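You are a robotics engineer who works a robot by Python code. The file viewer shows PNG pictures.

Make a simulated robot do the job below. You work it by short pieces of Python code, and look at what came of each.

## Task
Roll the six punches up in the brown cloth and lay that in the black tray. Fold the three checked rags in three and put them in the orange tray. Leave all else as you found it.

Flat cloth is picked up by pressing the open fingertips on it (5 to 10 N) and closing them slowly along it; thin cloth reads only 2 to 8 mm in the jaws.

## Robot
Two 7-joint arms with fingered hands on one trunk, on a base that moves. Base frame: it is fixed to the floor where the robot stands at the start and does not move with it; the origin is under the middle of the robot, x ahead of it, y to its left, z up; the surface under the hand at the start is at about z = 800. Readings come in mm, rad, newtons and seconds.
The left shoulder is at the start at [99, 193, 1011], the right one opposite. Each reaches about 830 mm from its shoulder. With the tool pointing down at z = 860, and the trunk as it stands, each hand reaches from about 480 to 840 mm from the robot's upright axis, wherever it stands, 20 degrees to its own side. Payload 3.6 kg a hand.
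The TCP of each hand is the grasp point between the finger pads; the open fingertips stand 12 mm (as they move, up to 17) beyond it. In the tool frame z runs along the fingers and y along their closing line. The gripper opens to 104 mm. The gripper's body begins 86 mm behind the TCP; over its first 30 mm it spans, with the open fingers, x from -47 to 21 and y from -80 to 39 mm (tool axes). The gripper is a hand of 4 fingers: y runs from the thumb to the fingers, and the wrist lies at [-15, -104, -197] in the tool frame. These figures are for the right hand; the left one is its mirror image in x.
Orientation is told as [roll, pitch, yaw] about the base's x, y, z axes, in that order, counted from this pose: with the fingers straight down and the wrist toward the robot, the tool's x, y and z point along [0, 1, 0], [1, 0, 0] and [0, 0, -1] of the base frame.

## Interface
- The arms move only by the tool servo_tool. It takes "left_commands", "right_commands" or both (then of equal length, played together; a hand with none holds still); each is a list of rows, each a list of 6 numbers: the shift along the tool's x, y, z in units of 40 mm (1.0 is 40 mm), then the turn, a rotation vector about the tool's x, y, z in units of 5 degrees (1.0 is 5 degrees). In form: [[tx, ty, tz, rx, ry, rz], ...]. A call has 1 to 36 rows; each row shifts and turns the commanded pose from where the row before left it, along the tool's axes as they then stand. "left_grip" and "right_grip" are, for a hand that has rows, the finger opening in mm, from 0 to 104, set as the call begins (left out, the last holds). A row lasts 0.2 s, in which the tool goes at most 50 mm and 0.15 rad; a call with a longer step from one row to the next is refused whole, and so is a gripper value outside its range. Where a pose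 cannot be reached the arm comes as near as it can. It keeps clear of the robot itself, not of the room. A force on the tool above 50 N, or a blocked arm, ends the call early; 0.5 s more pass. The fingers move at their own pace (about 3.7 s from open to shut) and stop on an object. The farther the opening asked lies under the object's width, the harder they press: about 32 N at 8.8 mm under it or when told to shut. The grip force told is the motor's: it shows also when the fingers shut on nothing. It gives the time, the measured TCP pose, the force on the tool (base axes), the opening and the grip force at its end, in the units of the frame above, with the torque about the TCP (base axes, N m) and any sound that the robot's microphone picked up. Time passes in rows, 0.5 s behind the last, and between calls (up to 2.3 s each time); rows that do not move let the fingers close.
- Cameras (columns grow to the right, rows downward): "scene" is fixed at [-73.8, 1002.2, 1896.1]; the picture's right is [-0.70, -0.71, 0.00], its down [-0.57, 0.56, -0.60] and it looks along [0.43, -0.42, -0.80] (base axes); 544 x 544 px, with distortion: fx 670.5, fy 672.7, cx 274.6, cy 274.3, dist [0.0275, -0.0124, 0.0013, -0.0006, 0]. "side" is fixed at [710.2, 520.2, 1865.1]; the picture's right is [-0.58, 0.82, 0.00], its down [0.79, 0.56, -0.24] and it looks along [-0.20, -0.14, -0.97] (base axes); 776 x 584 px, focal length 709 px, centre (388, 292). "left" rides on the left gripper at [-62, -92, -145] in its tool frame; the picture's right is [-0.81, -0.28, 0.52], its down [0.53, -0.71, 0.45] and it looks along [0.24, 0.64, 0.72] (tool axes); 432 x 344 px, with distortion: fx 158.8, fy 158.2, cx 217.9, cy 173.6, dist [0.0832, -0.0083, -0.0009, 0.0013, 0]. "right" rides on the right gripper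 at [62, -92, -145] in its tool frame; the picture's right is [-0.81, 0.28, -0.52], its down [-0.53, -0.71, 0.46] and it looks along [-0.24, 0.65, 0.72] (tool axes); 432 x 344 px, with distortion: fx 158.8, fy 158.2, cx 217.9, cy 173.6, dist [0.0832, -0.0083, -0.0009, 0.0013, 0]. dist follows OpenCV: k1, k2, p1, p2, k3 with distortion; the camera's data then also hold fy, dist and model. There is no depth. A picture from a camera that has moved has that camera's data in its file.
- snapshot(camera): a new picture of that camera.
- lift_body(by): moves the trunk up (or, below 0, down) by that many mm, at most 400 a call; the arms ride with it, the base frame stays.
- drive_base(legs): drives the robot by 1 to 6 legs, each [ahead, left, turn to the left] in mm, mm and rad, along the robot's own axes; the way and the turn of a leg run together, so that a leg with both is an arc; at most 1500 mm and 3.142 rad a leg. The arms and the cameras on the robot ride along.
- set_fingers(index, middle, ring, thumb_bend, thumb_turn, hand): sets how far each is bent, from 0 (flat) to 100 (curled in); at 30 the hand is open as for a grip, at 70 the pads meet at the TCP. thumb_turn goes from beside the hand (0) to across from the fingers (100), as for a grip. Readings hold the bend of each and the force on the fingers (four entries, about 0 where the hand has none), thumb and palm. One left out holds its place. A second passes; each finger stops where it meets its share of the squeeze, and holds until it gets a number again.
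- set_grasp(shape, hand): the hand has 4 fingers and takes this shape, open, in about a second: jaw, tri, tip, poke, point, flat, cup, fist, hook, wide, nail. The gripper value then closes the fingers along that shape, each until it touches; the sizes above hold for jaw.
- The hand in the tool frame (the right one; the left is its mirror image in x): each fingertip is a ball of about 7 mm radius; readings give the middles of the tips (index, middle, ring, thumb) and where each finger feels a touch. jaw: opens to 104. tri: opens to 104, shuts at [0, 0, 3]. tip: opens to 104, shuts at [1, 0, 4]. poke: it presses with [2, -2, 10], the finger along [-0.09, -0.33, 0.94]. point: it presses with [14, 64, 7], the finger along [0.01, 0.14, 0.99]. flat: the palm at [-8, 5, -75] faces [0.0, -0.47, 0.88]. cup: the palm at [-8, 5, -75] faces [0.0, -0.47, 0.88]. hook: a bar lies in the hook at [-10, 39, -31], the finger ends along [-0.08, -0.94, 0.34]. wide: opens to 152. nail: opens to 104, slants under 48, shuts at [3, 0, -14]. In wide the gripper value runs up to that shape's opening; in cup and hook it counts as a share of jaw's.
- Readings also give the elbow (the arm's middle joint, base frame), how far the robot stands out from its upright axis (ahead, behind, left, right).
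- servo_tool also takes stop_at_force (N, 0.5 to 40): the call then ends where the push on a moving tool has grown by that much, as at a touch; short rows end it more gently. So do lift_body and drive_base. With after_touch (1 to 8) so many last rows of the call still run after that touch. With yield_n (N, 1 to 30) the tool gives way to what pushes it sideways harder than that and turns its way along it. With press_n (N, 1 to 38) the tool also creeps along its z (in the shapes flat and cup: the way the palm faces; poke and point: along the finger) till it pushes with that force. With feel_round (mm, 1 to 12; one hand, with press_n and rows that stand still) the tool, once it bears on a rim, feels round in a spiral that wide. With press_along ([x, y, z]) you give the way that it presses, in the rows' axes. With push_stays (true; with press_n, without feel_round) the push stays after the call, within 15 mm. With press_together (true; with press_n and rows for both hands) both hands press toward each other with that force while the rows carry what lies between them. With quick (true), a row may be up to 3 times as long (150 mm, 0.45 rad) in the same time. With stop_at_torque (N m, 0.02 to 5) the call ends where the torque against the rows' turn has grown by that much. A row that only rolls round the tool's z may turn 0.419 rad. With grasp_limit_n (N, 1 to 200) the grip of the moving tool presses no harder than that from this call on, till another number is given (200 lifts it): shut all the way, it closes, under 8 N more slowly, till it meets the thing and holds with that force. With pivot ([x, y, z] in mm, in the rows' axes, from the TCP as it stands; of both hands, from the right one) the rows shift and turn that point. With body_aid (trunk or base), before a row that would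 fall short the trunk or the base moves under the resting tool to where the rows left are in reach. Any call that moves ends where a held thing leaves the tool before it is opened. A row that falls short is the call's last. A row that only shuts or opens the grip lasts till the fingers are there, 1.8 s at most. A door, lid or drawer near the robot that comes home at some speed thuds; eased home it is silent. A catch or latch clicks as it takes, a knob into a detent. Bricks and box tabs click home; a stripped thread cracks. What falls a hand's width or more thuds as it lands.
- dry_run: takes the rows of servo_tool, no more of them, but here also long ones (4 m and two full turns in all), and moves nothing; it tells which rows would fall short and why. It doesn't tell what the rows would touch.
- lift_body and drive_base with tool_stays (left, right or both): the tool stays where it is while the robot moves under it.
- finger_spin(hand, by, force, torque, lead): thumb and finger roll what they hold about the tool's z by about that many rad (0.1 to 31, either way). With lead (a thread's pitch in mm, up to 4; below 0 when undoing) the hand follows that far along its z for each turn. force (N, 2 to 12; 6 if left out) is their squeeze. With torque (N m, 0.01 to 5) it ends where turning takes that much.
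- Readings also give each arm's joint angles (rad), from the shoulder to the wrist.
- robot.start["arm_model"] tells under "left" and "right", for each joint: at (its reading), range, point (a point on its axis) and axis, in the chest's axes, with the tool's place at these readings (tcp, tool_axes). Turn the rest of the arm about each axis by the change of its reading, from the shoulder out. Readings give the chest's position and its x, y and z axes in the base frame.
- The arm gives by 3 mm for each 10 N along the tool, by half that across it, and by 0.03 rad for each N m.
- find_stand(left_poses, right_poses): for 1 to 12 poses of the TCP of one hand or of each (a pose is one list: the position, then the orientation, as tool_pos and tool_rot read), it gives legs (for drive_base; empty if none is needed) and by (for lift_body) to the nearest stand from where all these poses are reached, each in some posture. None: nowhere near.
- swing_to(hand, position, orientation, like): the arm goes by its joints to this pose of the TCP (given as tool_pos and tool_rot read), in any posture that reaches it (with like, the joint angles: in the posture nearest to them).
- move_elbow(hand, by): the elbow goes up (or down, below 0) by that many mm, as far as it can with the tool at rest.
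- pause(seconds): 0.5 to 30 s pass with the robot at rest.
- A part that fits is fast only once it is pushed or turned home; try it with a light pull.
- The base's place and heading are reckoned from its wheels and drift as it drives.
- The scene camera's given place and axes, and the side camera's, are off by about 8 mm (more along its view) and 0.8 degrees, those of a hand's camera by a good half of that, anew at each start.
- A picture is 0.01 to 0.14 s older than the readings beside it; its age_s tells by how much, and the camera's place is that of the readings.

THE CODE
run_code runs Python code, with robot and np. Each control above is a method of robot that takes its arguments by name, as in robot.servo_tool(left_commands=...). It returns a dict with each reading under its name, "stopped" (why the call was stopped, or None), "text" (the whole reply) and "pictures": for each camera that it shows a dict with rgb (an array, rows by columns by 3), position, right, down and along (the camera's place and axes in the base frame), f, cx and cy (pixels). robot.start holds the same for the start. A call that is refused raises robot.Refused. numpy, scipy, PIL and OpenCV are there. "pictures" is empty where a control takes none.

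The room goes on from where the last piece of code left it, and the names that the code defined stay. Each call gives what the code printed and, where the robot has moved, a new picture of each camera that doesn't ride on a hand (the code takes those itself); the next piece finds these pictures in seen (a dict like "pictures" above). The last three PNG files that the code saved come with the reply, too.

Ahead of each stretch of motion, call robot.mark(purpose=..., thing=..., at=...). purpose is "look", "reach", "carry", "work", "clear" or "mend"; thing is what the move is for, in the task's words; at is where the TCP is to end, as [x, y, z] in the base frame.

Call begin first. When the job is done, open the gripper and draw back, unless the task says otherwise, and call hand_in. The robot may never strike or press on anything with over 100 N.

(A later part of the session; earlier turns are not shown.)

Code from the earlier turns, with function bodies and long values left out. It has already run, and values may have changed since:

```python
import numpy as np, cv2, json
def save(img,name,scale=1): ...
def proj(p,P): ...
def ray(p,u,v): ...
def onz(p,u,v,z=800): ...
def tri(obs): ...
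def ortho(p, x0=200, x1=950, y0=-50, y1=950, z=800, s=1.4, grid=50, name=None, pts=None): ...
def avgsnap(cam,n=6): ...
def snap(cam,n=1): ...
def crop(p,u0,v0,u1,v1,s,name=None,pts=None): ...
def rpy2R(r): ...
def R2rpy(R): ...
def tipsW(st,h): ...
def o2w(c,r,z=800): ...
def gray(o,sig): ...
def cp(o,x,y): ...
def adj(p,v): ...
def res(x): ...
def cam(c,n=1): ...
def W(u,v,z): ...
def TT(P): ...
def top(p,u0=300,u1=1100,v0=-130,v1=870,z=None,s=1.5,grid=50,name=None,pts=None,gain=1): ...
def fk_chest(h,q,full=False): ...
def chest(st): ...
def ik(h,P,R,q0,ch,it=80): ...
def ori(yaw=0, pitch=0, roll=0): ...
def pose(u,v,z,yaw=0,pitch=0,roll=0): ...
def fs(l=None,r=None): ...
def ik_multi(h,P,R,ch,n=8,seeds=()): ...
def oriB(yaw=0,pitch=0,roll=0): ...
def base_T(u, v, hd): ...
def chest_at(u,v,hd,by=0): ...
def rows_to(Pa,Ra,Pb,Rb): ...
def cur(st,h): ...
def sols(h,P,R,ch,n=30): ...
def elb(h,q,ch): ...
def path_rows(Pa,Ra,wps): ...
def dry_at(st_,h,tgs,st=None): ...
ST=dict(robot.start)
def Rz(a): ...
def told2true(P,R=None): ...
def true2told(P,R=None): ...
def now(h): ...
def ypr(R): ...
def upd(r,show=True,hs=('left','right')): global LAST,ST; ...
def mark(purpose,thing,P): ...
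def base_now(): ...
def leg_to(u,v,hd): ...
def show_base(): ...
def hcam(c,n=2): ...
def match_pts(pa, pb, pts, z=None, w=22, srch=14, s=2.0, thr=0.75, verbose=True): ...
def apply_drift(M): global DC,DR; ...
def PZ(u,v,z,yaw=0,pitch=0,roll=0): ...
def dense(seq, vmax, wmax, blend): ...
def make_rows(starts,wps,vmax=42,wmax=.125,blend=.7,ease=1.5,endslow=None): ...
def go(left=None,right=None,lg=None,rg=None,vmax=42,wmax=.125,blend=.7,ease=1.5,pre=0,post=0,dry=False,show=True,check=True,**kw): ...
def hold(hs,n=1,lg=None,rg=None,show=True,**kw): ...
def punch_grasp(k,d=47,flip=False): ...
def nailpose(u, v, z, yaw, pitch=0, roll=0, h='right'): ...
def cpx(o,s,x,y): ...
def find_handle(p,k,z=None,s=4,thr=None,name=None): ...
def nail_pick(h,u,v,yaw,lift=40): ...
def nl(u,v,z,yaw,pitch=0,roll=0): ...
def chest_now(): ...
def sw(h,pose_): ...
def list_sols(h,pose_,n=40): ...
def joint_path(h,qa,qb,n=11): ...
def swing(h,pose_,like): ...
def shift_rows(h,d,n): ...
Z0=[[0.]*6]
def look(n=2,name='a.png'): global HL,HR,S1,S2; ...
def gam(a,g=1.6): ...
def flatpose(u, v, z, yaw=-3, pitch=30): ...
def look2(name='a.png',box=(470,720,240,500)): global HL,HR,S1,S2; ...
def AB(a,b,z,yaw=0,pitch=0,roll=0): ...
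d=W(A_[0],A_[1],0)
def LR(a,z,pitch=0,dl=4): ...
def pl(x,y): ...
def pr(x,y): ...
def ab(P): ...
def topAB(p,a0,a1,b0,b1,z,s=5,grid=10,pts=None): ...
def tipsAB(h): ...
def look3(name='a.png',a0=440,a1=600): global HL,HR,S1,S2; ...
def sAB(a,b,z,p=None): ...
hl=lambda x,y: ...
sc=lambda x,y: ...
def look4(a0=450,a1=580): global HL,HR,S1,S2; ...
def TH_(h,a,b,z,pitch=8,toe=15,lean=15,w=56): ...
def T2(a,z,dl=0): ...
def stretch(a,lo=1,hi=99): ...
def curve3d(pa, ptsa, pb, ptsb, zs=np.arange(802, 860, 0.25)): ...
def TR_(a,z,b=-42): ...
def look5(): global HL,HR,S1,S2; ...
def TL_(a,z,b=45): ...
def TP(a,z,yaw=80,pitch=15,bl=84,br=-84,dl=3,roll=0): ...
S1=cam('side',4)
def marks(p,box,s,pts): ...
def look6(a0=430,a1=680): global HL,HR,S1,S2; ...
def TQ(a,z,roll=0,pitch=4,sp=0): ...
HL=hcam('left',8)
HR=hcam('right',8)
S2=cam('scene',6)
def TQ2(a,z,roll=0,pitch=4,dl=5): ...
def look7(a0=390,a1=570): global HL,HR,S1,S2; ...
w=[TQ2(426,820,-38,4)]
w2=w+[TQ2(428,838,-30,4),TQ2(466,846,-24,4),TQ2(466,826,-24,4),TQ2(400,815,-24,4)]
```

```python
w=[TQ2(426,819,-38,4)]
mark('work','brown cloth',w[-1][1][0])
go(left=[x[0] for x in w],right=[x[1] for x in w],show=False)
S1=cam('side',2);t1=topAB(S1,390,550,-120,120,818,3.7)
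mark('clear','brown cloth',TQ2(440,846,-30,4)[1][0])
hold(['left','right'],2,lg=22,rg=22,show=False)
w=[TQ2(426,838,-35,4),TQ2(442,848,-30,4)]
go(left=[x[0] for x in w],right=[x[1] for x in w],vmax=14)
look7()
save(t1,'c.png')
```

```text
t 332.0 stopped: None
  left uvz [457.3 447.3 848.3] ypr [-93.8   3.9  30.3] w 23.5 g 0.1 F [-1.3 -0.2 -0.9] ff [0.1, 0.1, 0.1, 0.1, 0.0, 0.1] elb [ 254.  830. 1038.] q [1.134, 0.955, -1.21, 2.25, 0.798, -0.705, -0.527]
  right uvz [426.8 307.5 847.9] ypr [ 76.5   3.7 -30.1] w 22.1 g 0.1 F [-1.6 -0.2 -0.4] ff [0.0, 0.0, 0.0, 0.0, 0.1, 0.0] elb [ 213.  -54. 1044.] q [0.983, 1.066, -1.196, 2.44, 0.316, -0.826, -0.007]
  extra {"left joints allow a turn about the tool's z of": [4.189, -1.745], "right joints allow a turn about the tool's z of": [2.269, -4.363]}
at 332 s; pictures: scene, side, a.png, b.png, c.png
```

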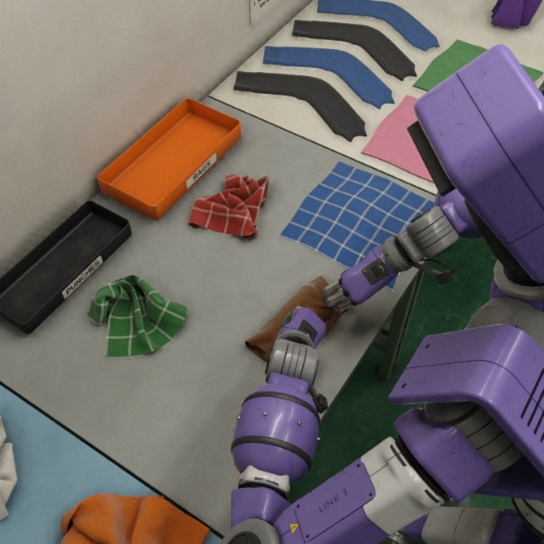

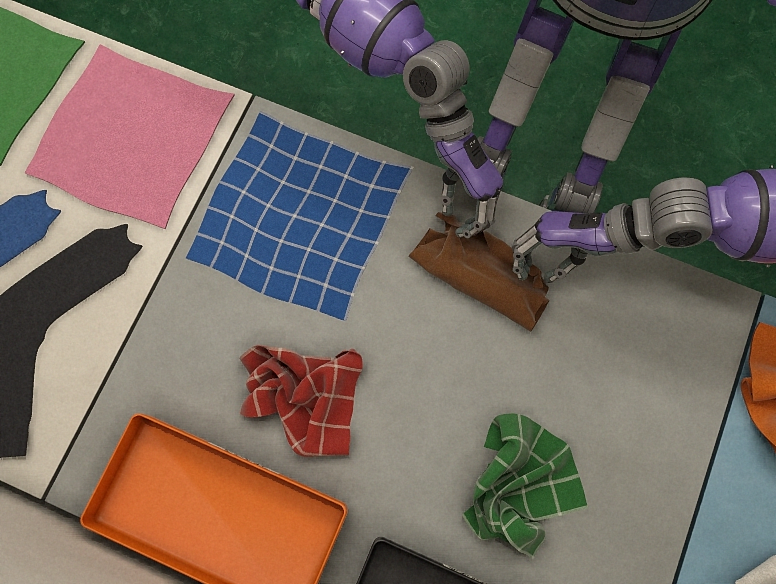

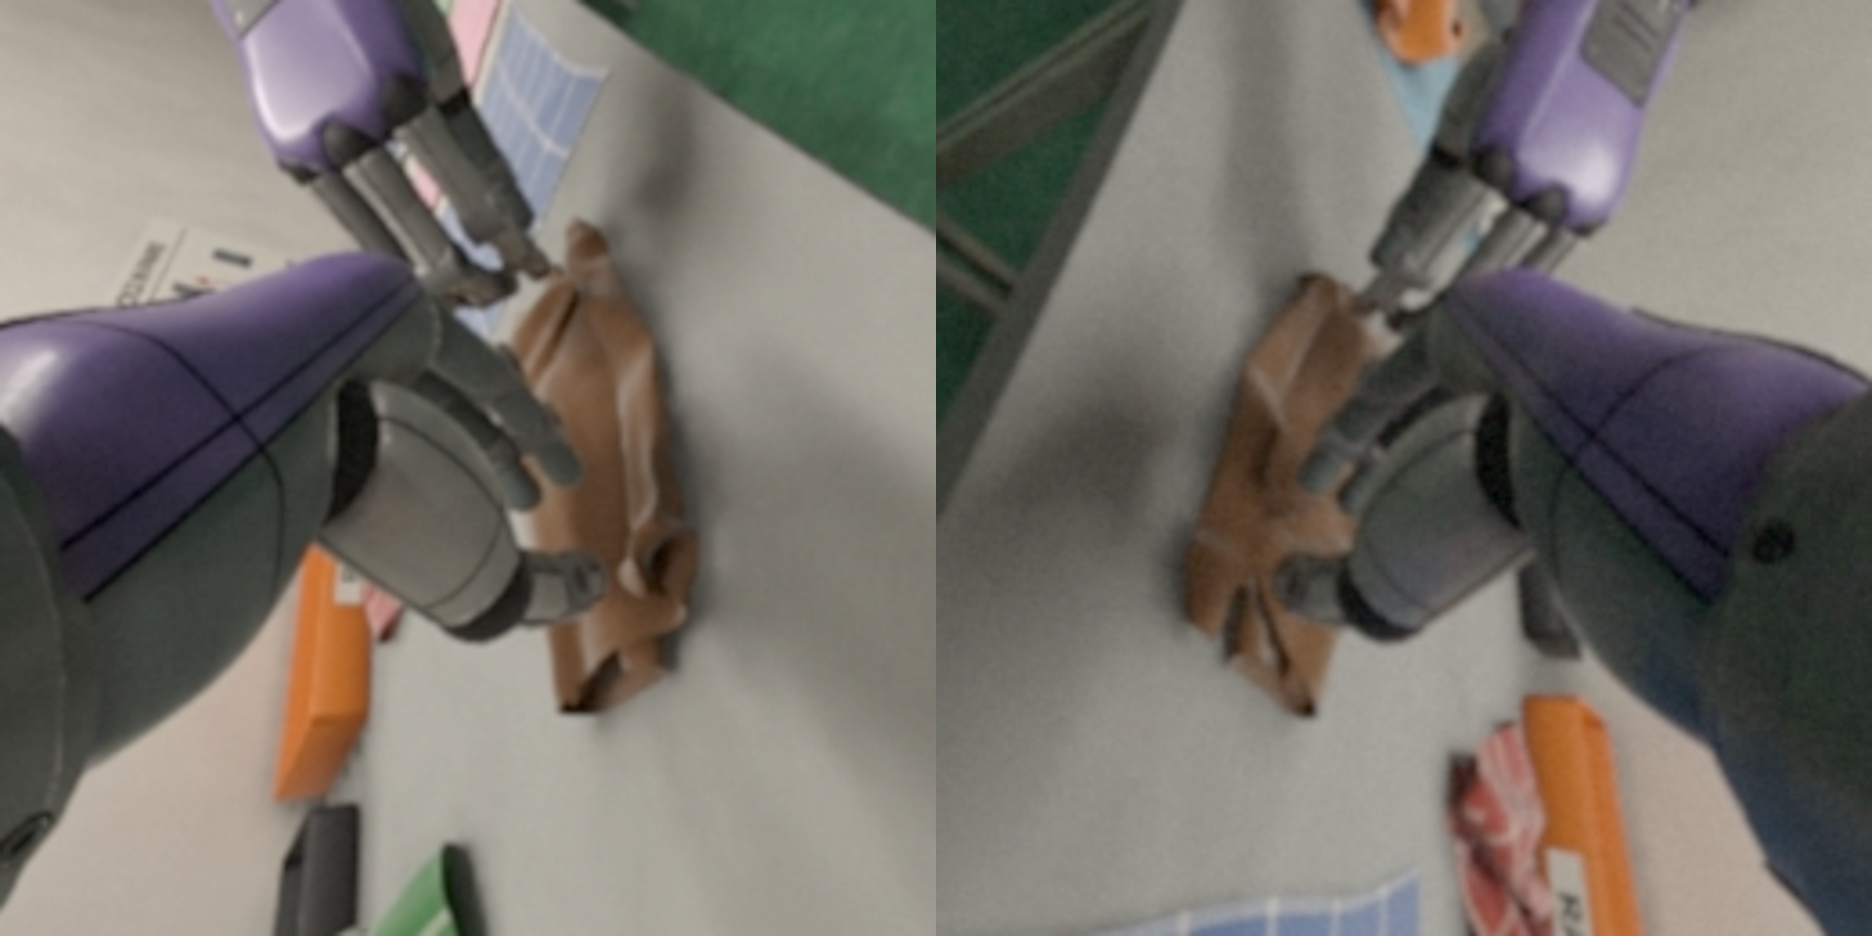

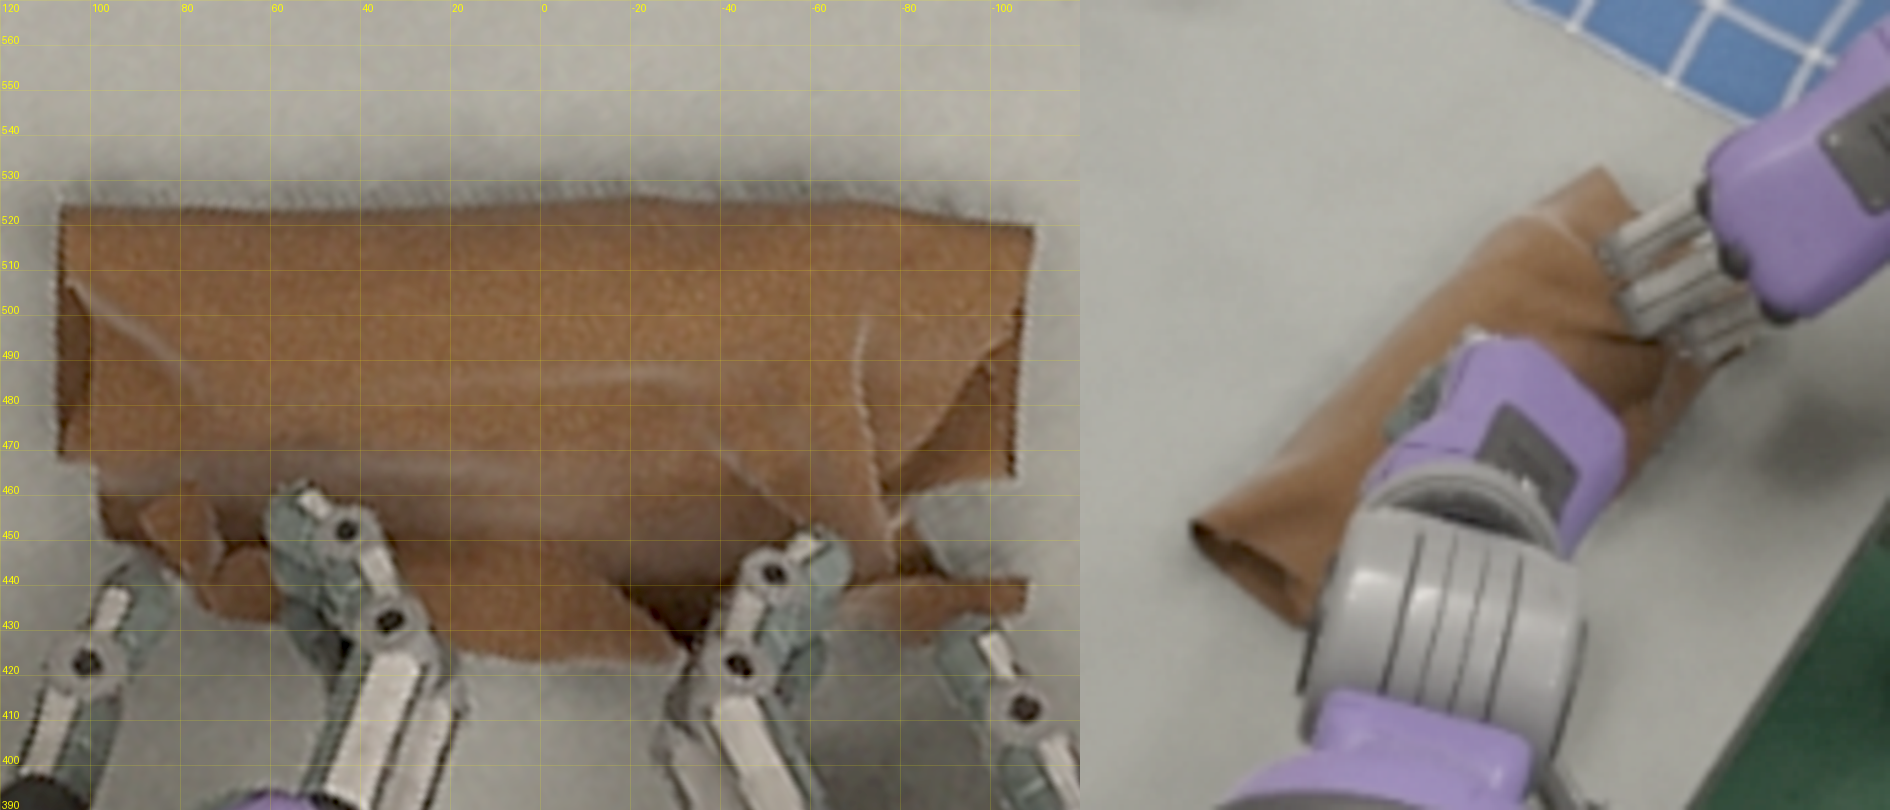

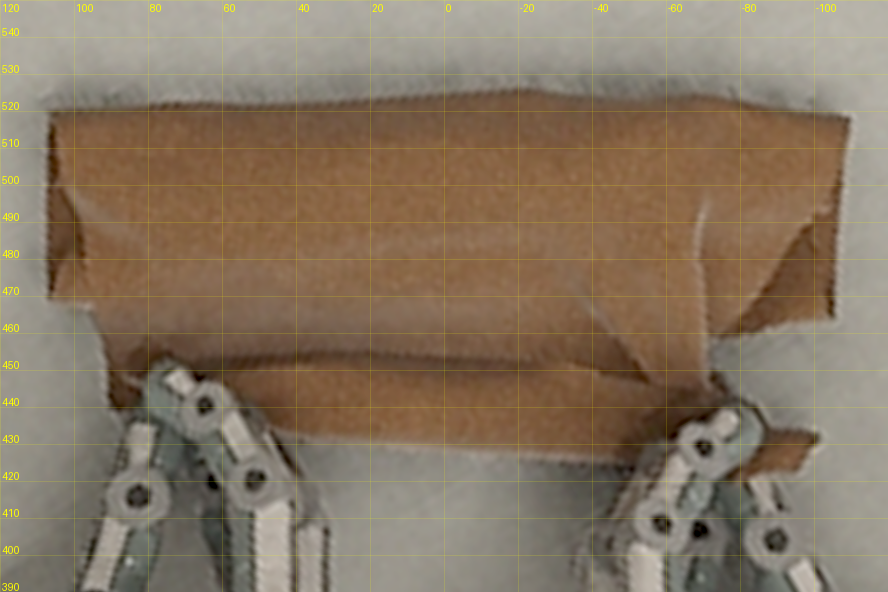

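```python
def LS(a,z,b=37,roll=35,pitch=2): return AB(a,b,z,-85,pitch,roll)
mark('work','brown cloth',LS(408,819)[0])
go(left=[LS(460,852,50,32),LS(469,845)],right=[AB(450,-120,885,60,5,-18),PZ(480,200,915,30,8,-5)],lg=30,rg=30,vmax=24,show=False)
go(left=[LS(464,830),LS(455,823),LS(443,819.5),LS(408,819)],vmax=5,ease=0,blend=.4,stop_at_force=6)
look7()
```

```text
t 337.8 stopped: None
  left uvz [414.8 422.2 818.9] ypr [-93.6   1.9  35.2] w 31.1 g 0.2 F [-1.2 -0.5 -0.4] ff [0.1, 0.1, 0.0, 0.0, 0.0, 0.0] elb [228. 812. 997.] q [0.925, 0.873, -1.223, 2.323, 0.368, -0.775, -0.384]
  extra {"left joints allow a turn about the tool's z of": [3.84, -1.222]}
at 338 s; pictures: scene, side, a.png, b.png
```

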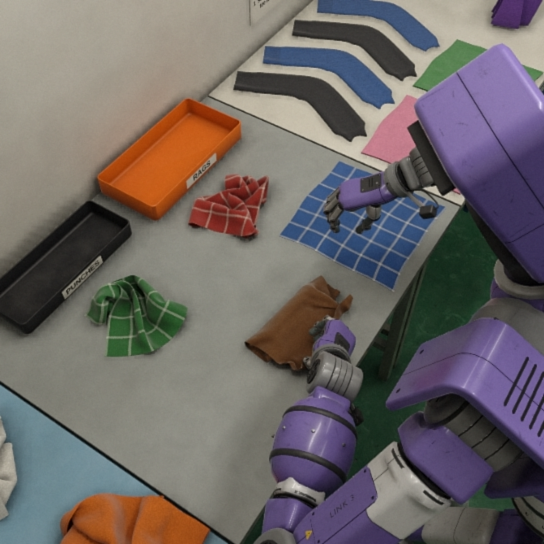

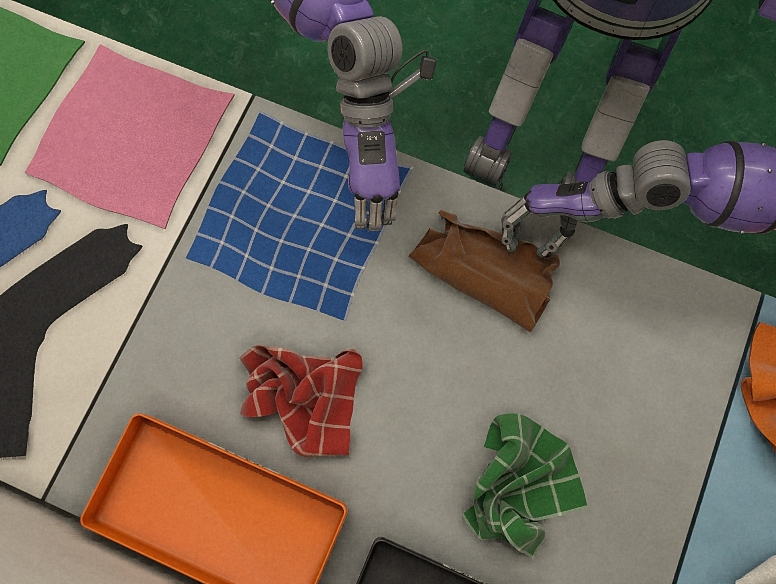

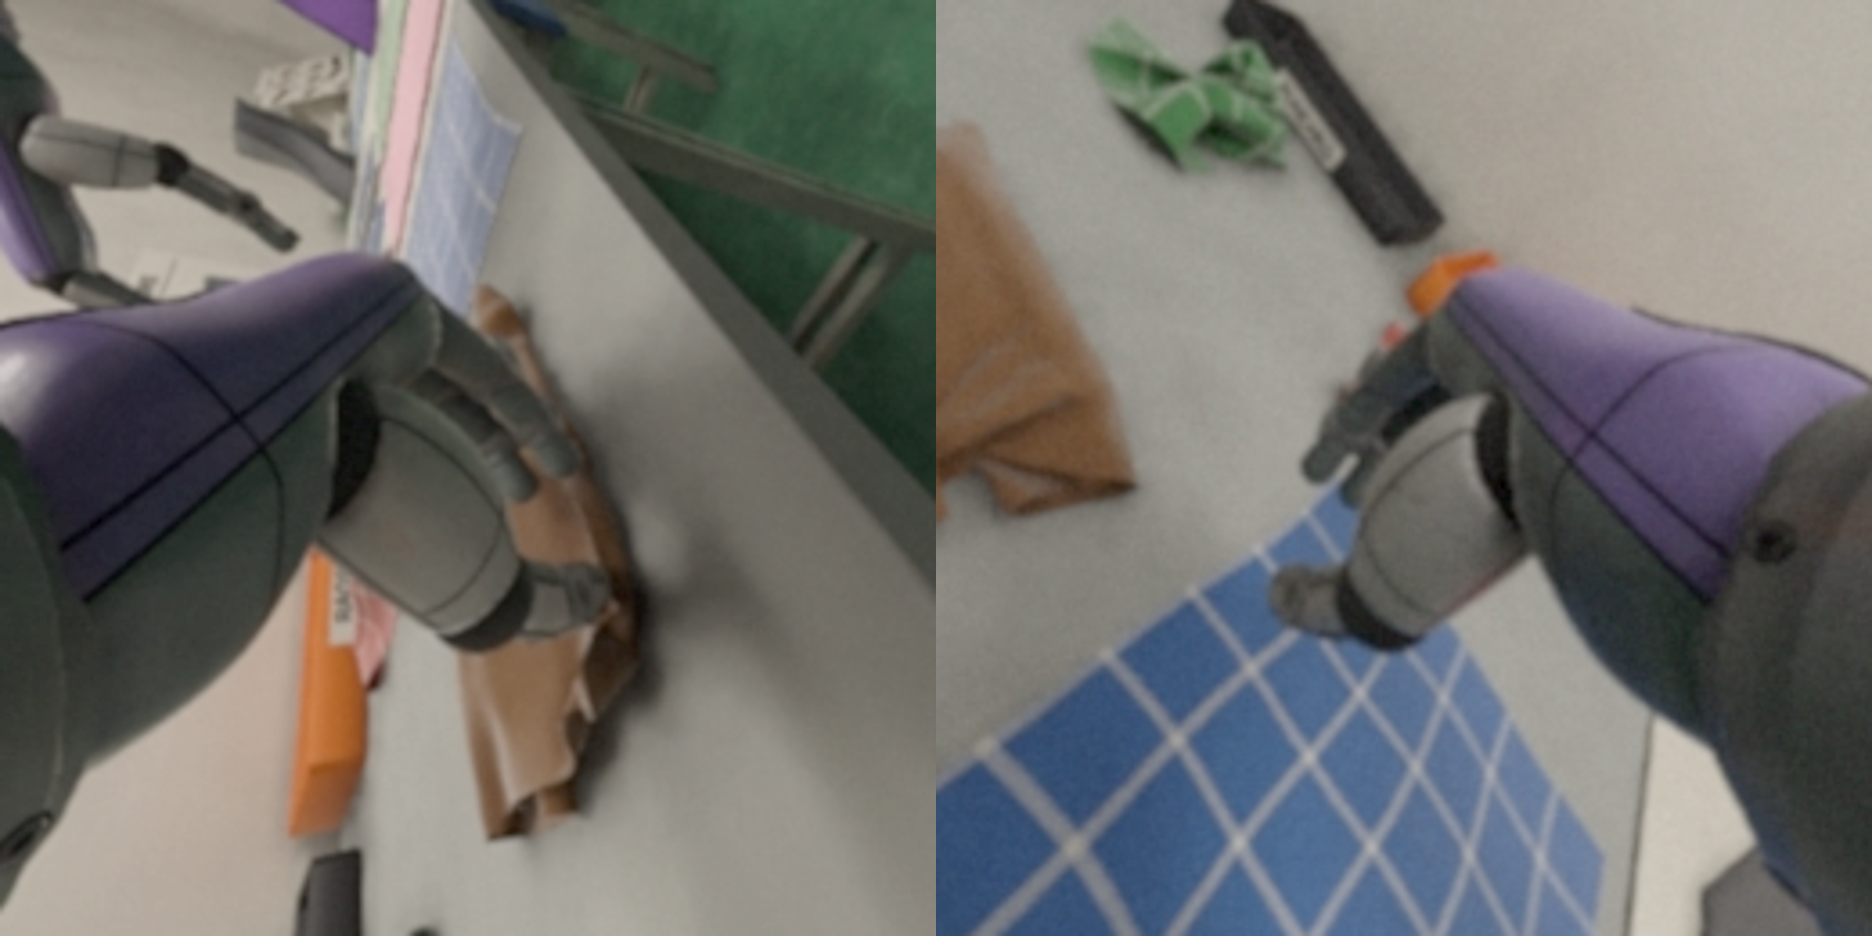

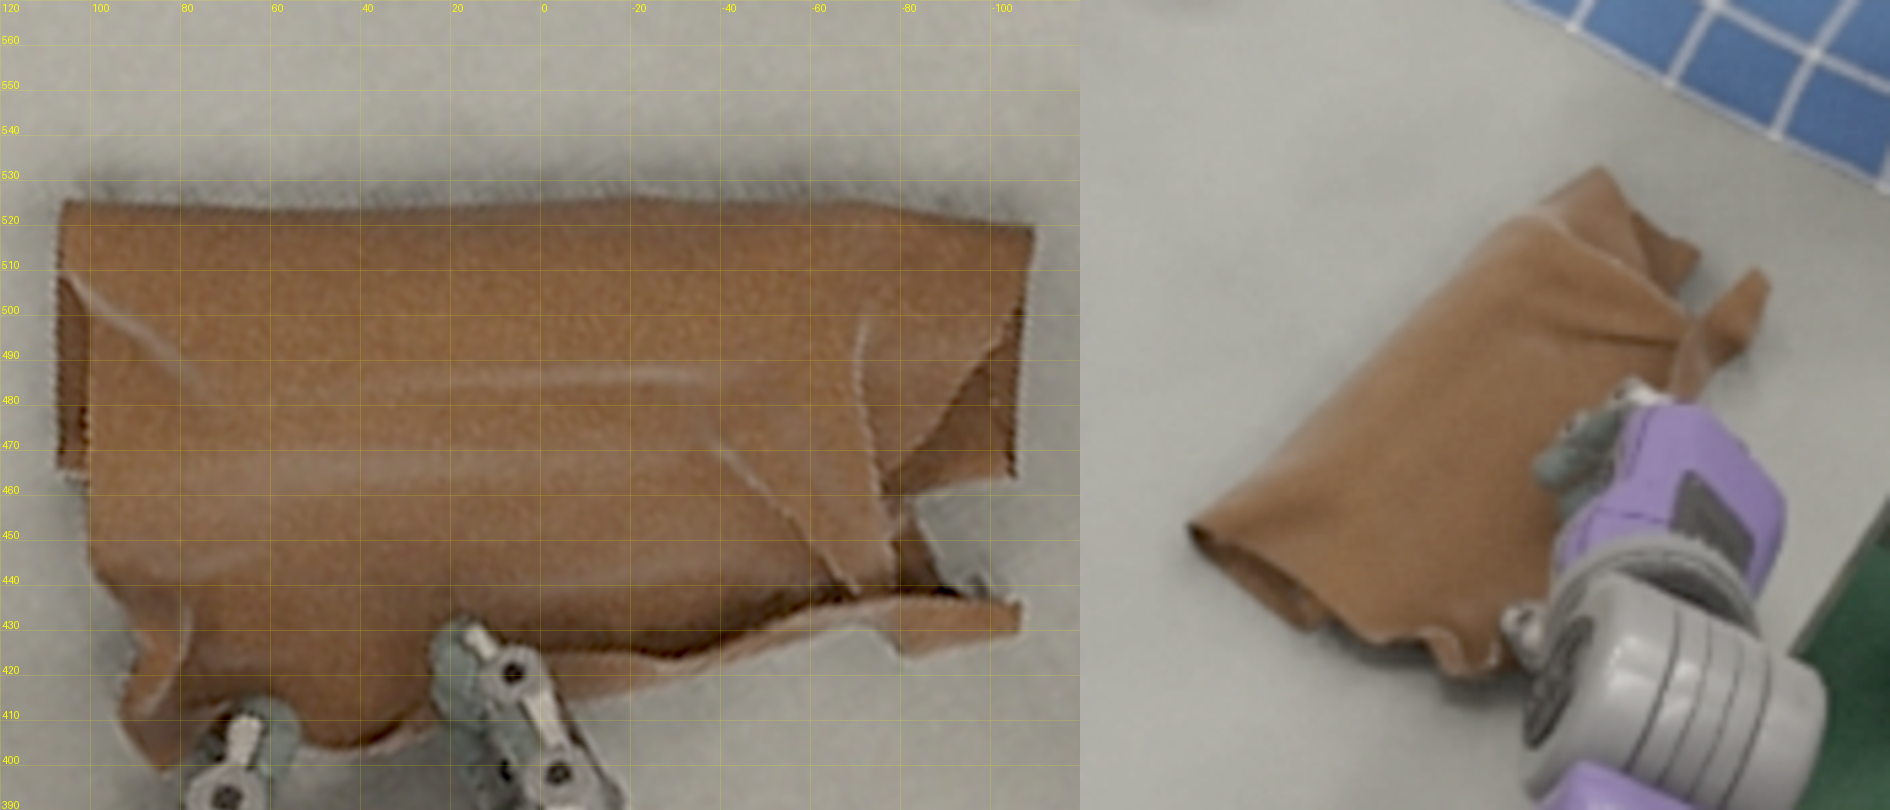

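```python
mark('work','brown cloth',LS(383,819,22)[0])
go(left=[LS(396,818.5,29,33),LS(382,818.5,20,30)],vmax=6,ease=0,blend=.4,show=False)
tl=AB(500,-6,880,0,8)
mark('reach','rolled brown cloth',tl[0])
go(left=[LS(380,835,20,27),AB(430,15,875,-50,6,14),tl],lg=92,vmax=28)
print(tipsAB('left'))
look7()
```

```text
t 343.1 stopped: None
  left uvz [499.2 365.2 880. ] ypr [-8.4  7.9 -0.2] w 92.4 g 0.2 F [-0.9 -0.5 -0.3] ff [0.1, 0.1, 0.1, 0.1, 0.1, 0.1] elb [265. 626. 915.] q [0.894, 0.187, -0.913, 2.128, -0.098, -1.688, 0.794]
  extra {"left joints allow a turn about the tool's z of": [4.363, -1.047]}
[[553.2, -11.6, 883.2], [552.6, 4.4, 883.2], [553.1, 21.5, 886.9], [447.2, -6.4, 869.6]]
at 343 s; pictures: scene, side, a.png, b.png
```

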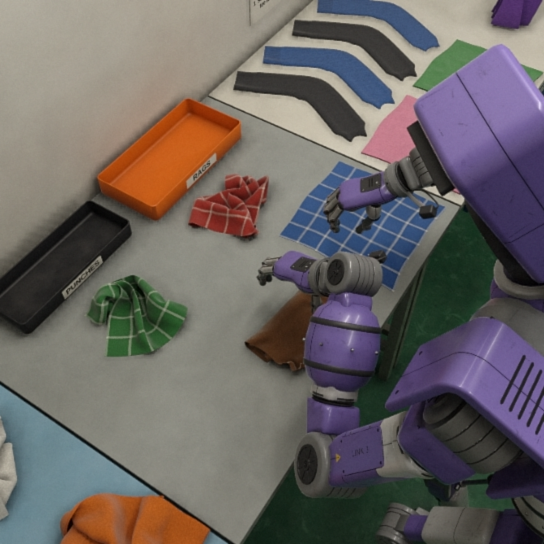

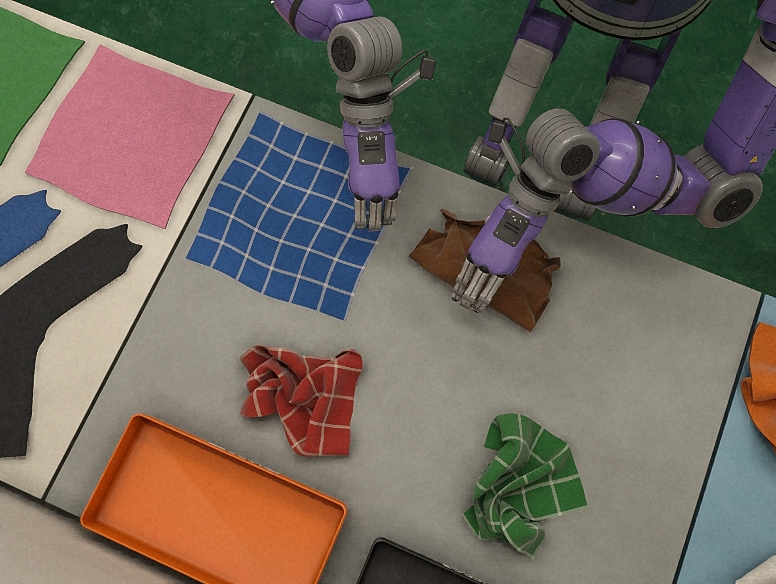

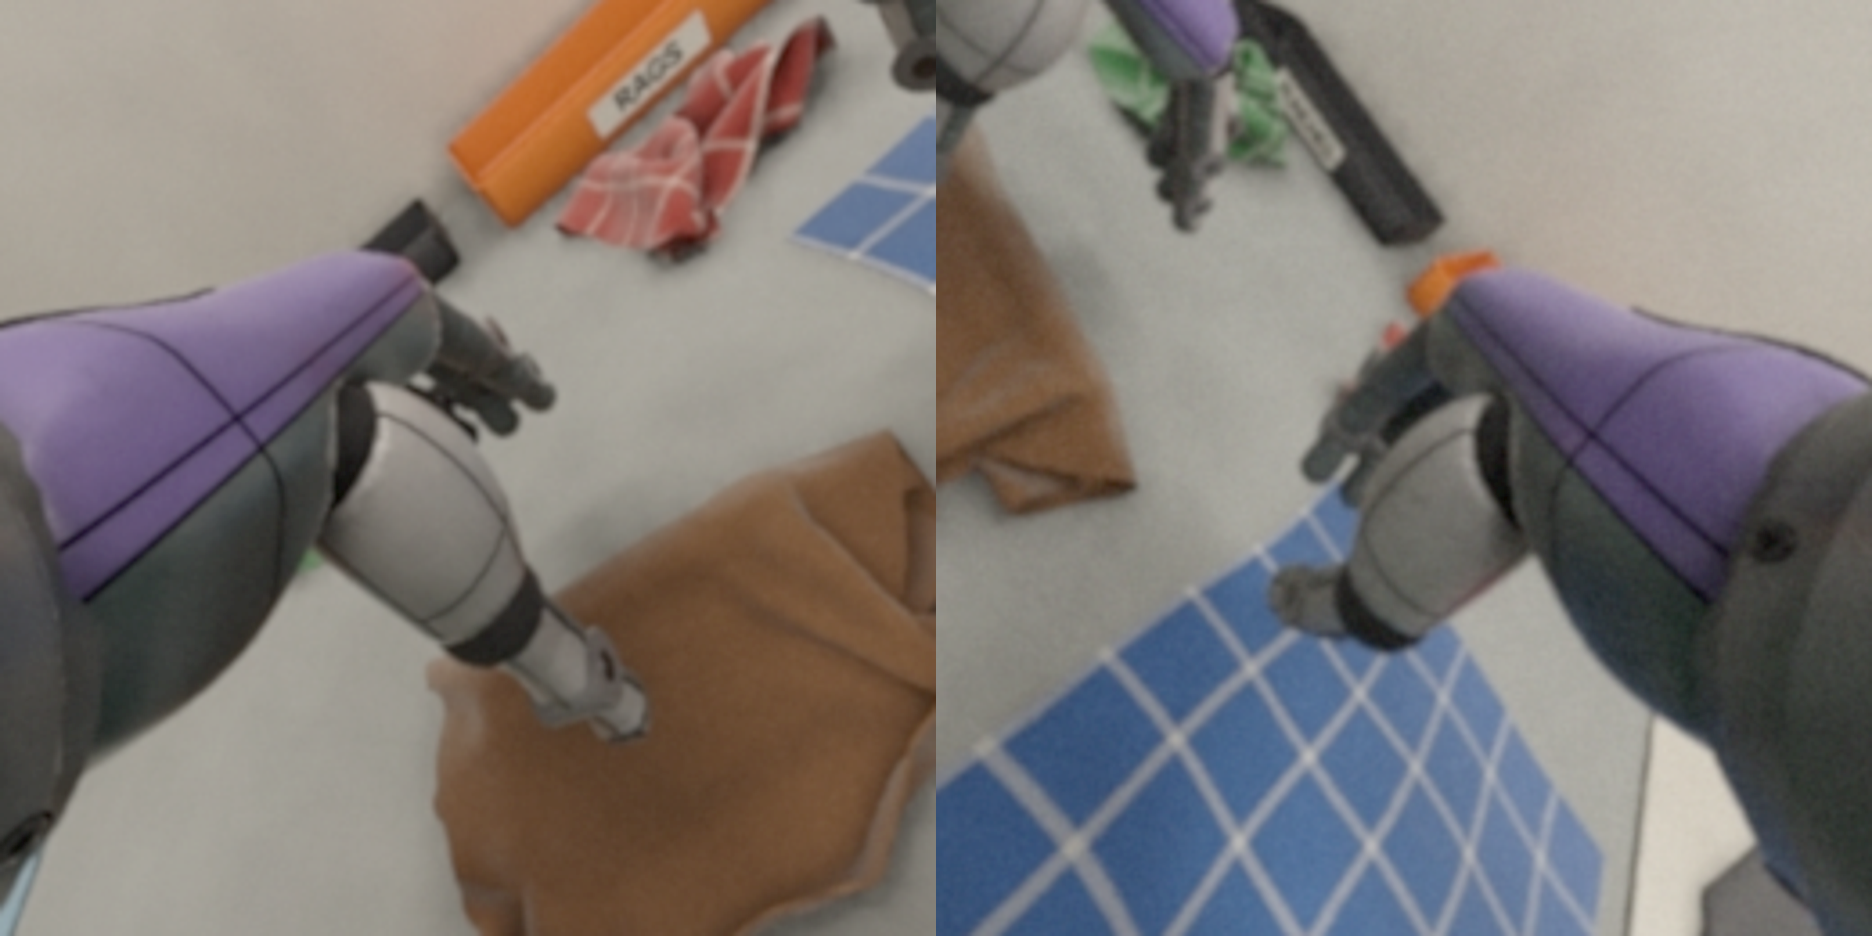

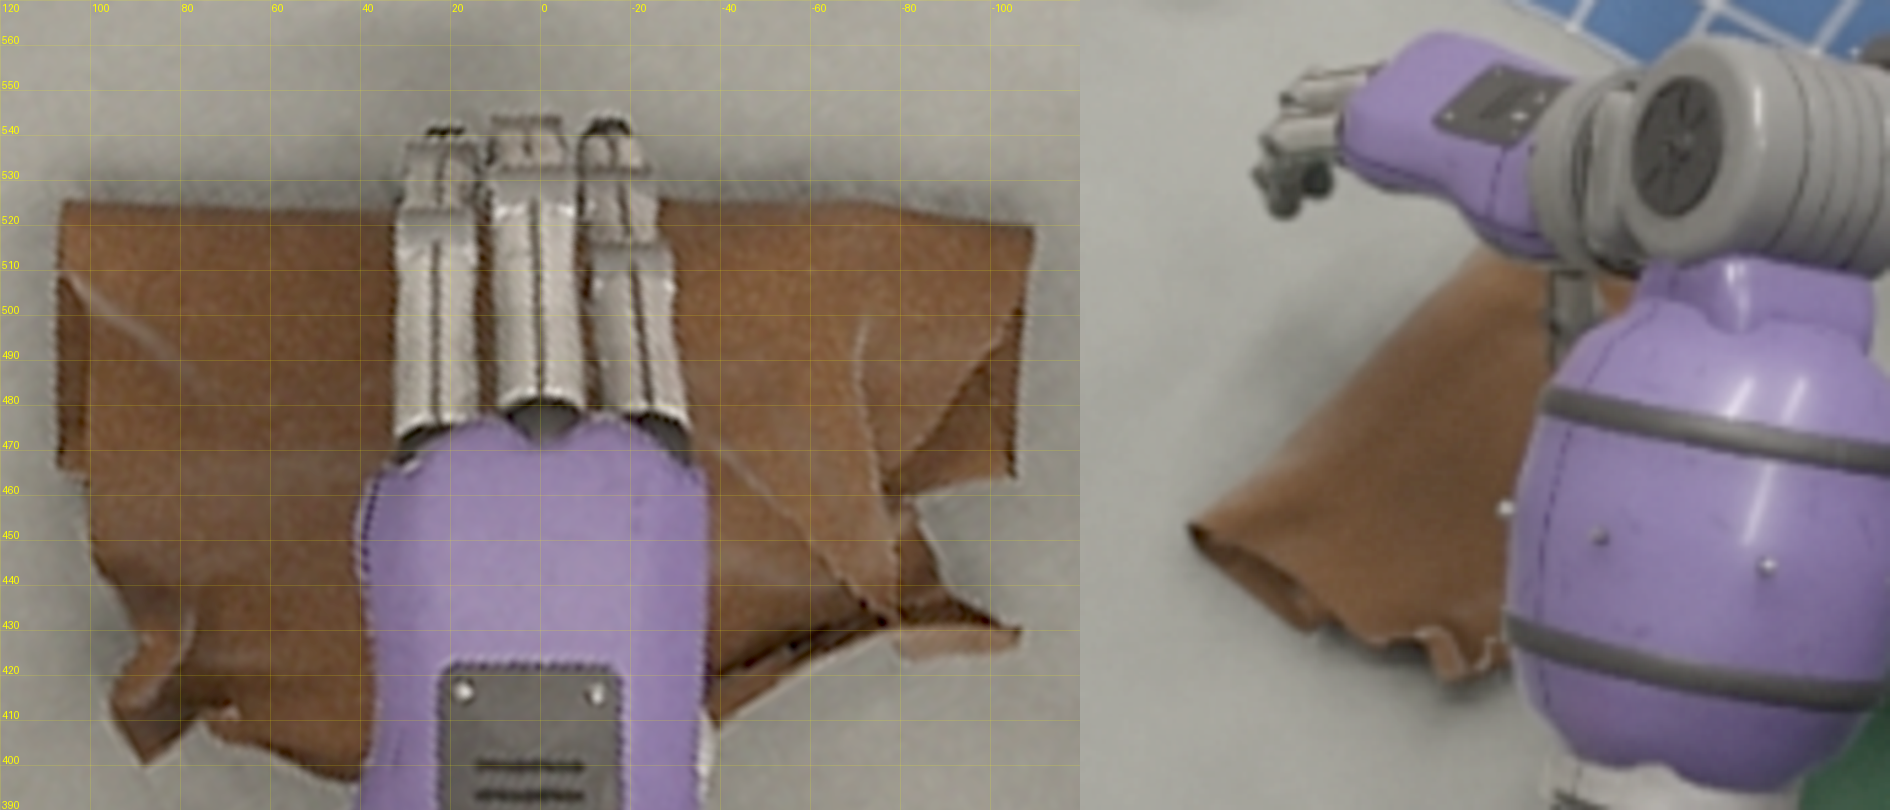

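```python
tl=AB(497,1,818,0,4)
mark('reach','rolled brown cloth',tl[0])
go(left=[AB(497,1,850,0,5),AB(497,1,835,0,4)],lg=76,vmax=14,ease=1,show=False)
go(left=[tl],vmax=6,ease=0,stop_at_force=6)
upd(robot.servo_tool(left_commands=shift_rows('left',-d*4,4)+Z0*5,left_grip=25,grasp_limit_n=15),hs=['left'])
print(tipsAB('left'))
def look8(a0=390,a1=570,z=818):
    global HL,HR,S1,S2
    HL=hcam('left',2);HR=hcam('right',2);S1=cam('side',2);S2=cam('scene',2)
    save(gam(np.hstack([HL['rgb'],HR['rgb']]),1.5),'a.png',2.2)
    save(np.hstack([cv2.resize(topAB(S1,a0,a1,-120,120,z,4.5),(1080,810)),cv2.resize(gam(crop(S2,225,235,375,385,6),1.6),(810,810))]),'b.png')
look8()
```

```text
t 345.6 stopped: None
  left uvz [497.8 373.6 818. ] ypr [-8.4  4.2 -0. ] w 78.8 g 0.1 F [-0.6 -0.5  0.1] ff [0.0, 0.0, 0.1, 0.0, 0.1, 0.0] elb [243. 638. 906.] q [0.815, 0.225, -0.913, 2.012, -0.094, -1.541, 0.808]
  extra {"left joints allow a turn about the tool's z of": [4.189, -1.222]}
t 347.5 stopped: None
  left uvz [494.4 373.5 820. ] ypr [-8.5  4.5 -0. ] w 42.2 g 5.1 F [ 0.9 -0.7  5.1] ff [0.6, 0.0, 0.0, 0.0, 0.0, 0.0] elb [241. 639. 905.] q [0.808, 0.229, -0.916, 2.028, -0.099, -1.548, 0.81]
  extra {'left_mean force': [1.01, -0.47, 4.04], 'left_touch': [[-7.4, 18.0, 7.3], None, None, None], 'right_mean force': [-0.69, -0.42, -0.11], "left joints allow a turn about the tool's z of": [4.189, -1.222]}
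[[517.9, -4.8, 817.8], [516.7, 12.1, 816.9], [513.1, 29.0, 820.6], [454.8, 1.0, 813.1]]
at 348 s; pictures: scene, side, a.png, b.png
```

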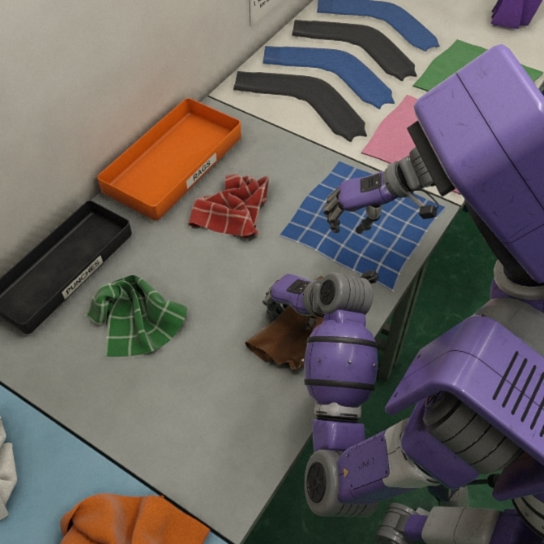

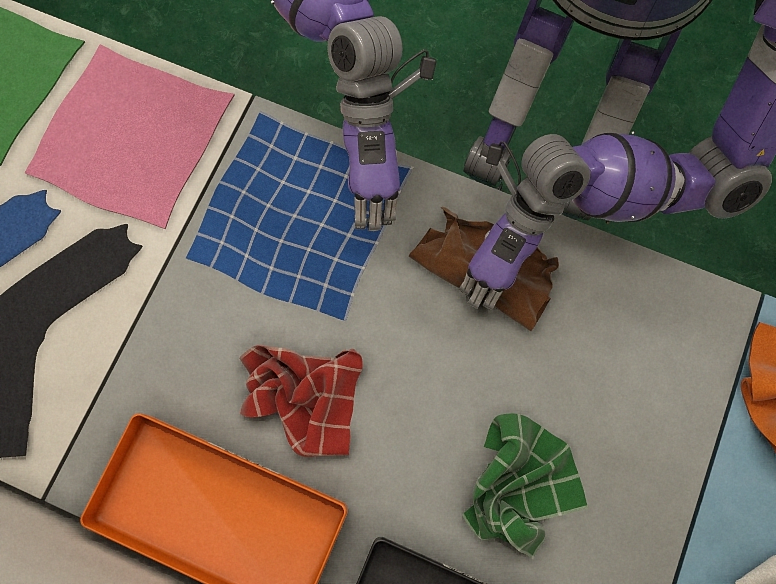

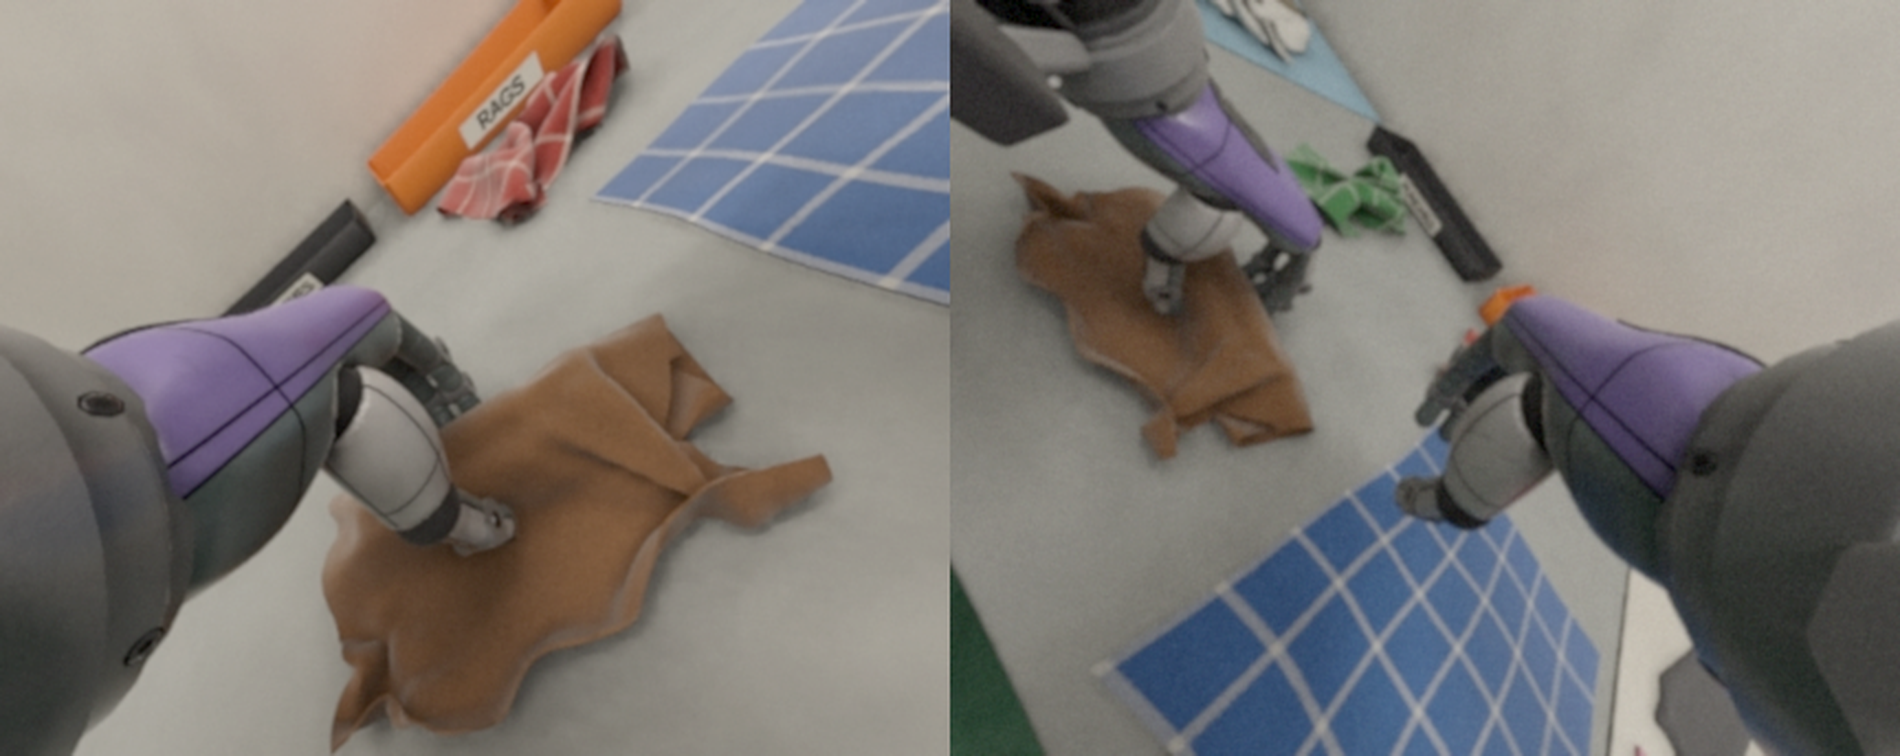

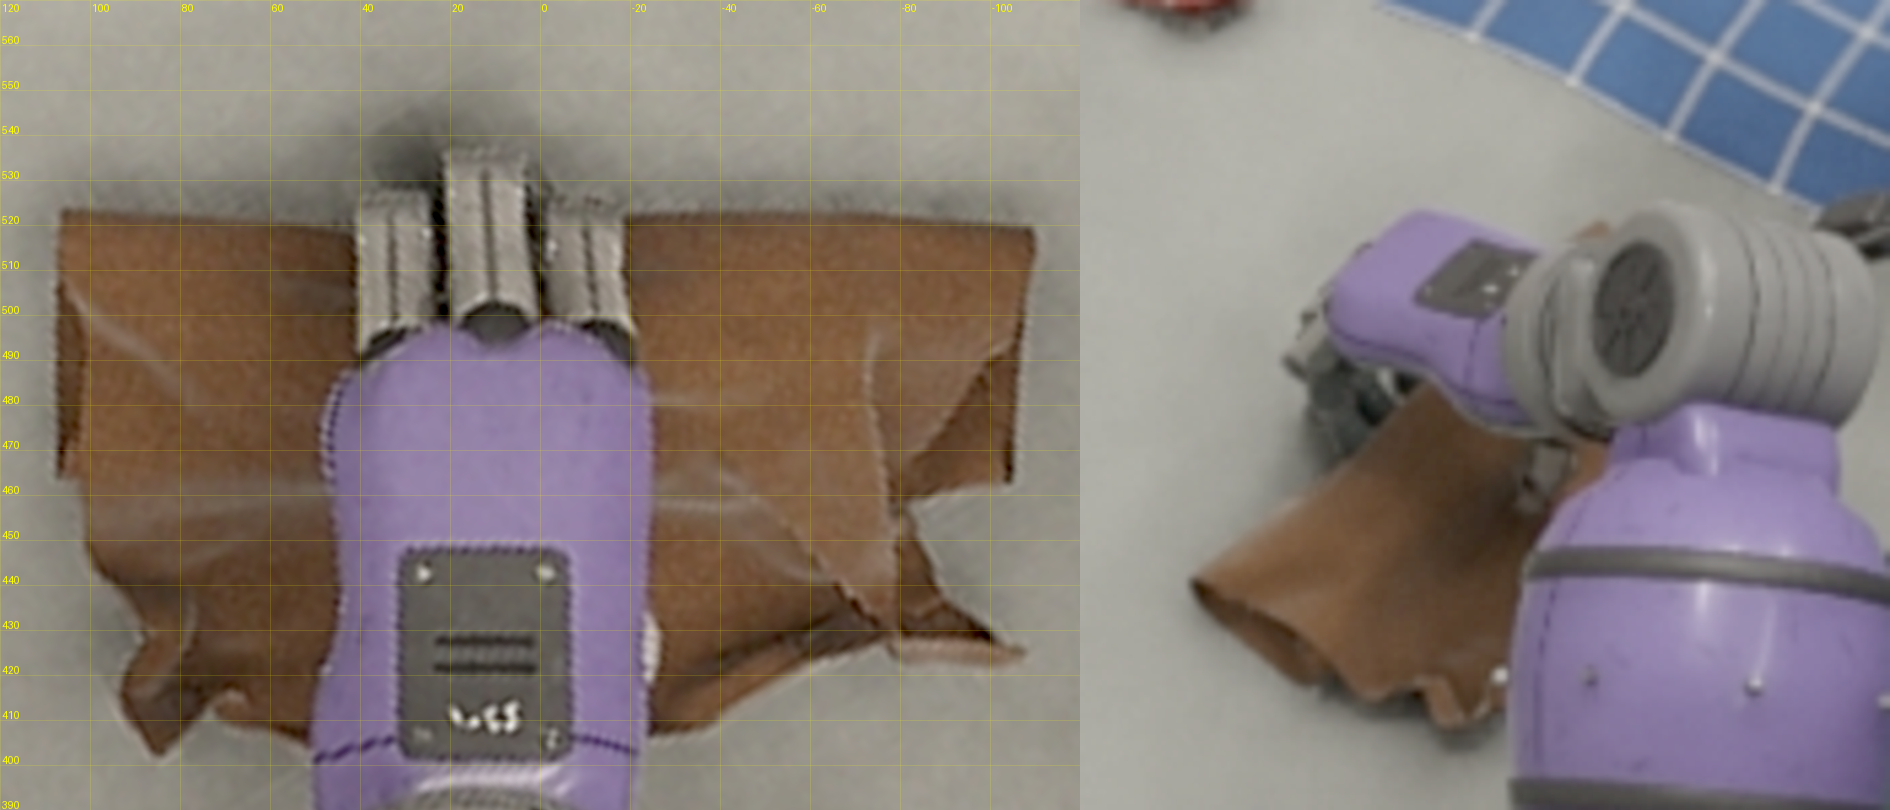

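```python
tl=AB(490,1,814.3,0,-2.5)
mark('mend','rolled brown cloth',tl[0])
hold(['left'],2,lg=68,show=False)
go(left=[AB(491,1,817,0,0),tl],vmax=3,ease=0,stop_at_force=5)
print(tipsAB('left'))
upd(robot.servo_tool(left_commands=Z0*8,left_grip=25,grasp_limit_n=16),hs=['left'])
print(tipsAB('left'))
look8()
```

```text
t 350.0 stopped: None
  left uvz [490.5 374.1 813.1] ypr [-8.8 -2.2 -0.1] w 68.0 g 0.0 F [-0.5 -1.3  3. ] ff [0.1, 2.4, 0.1, 0.0, 0.0, 0.1] elb [250. 630. 908.] q [0.836, 0.197, -0.876, 1.979, 0.007, -1.618, 0.766]
  extra {'left_touch': [None, [9.2, 39.8, 12.5], None, None], "left joints allow a turn about the tool's z of": [4.014, -1.047]}
[[530.9, -5.4, 807.5], [530.9, 11.3, 808.0], [531.8, 28.9, 811.3], [447.5, 0.7, 812.3]]
t 352.6 stopped: None
  left uvz [489.7 373.5 815.5] ypr [-8.8 -2.2  0. ] w 46.4 g 4.5 F [-1.   0.1  7.8] ff [0.6, 0.3, 0.0, 0.0, 0.0, 0.0] elb [251. 628. 908.] q [0.84, 0.192, -0.878, 1.983, 0.005, -1.627, 0.766]
  extra {'left_mean force': [-0.63, -0.32, 6.17], 'left_touch': [[-7.8, 23.2, 7.2], None, None, None], 'right_mean force': [-0.64, -0.43, -0.13], "left joints allow a turn about the tool's z of": [4.014, -1.047]}
[[518.4, -6.3, 810.5], [517.3, 11.8, 811.1], [515.1, 26.9, 813.3], [454.6, 0.5, 813.6]]
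at 353 s; pictures: scene, side, a.png, b.png
```

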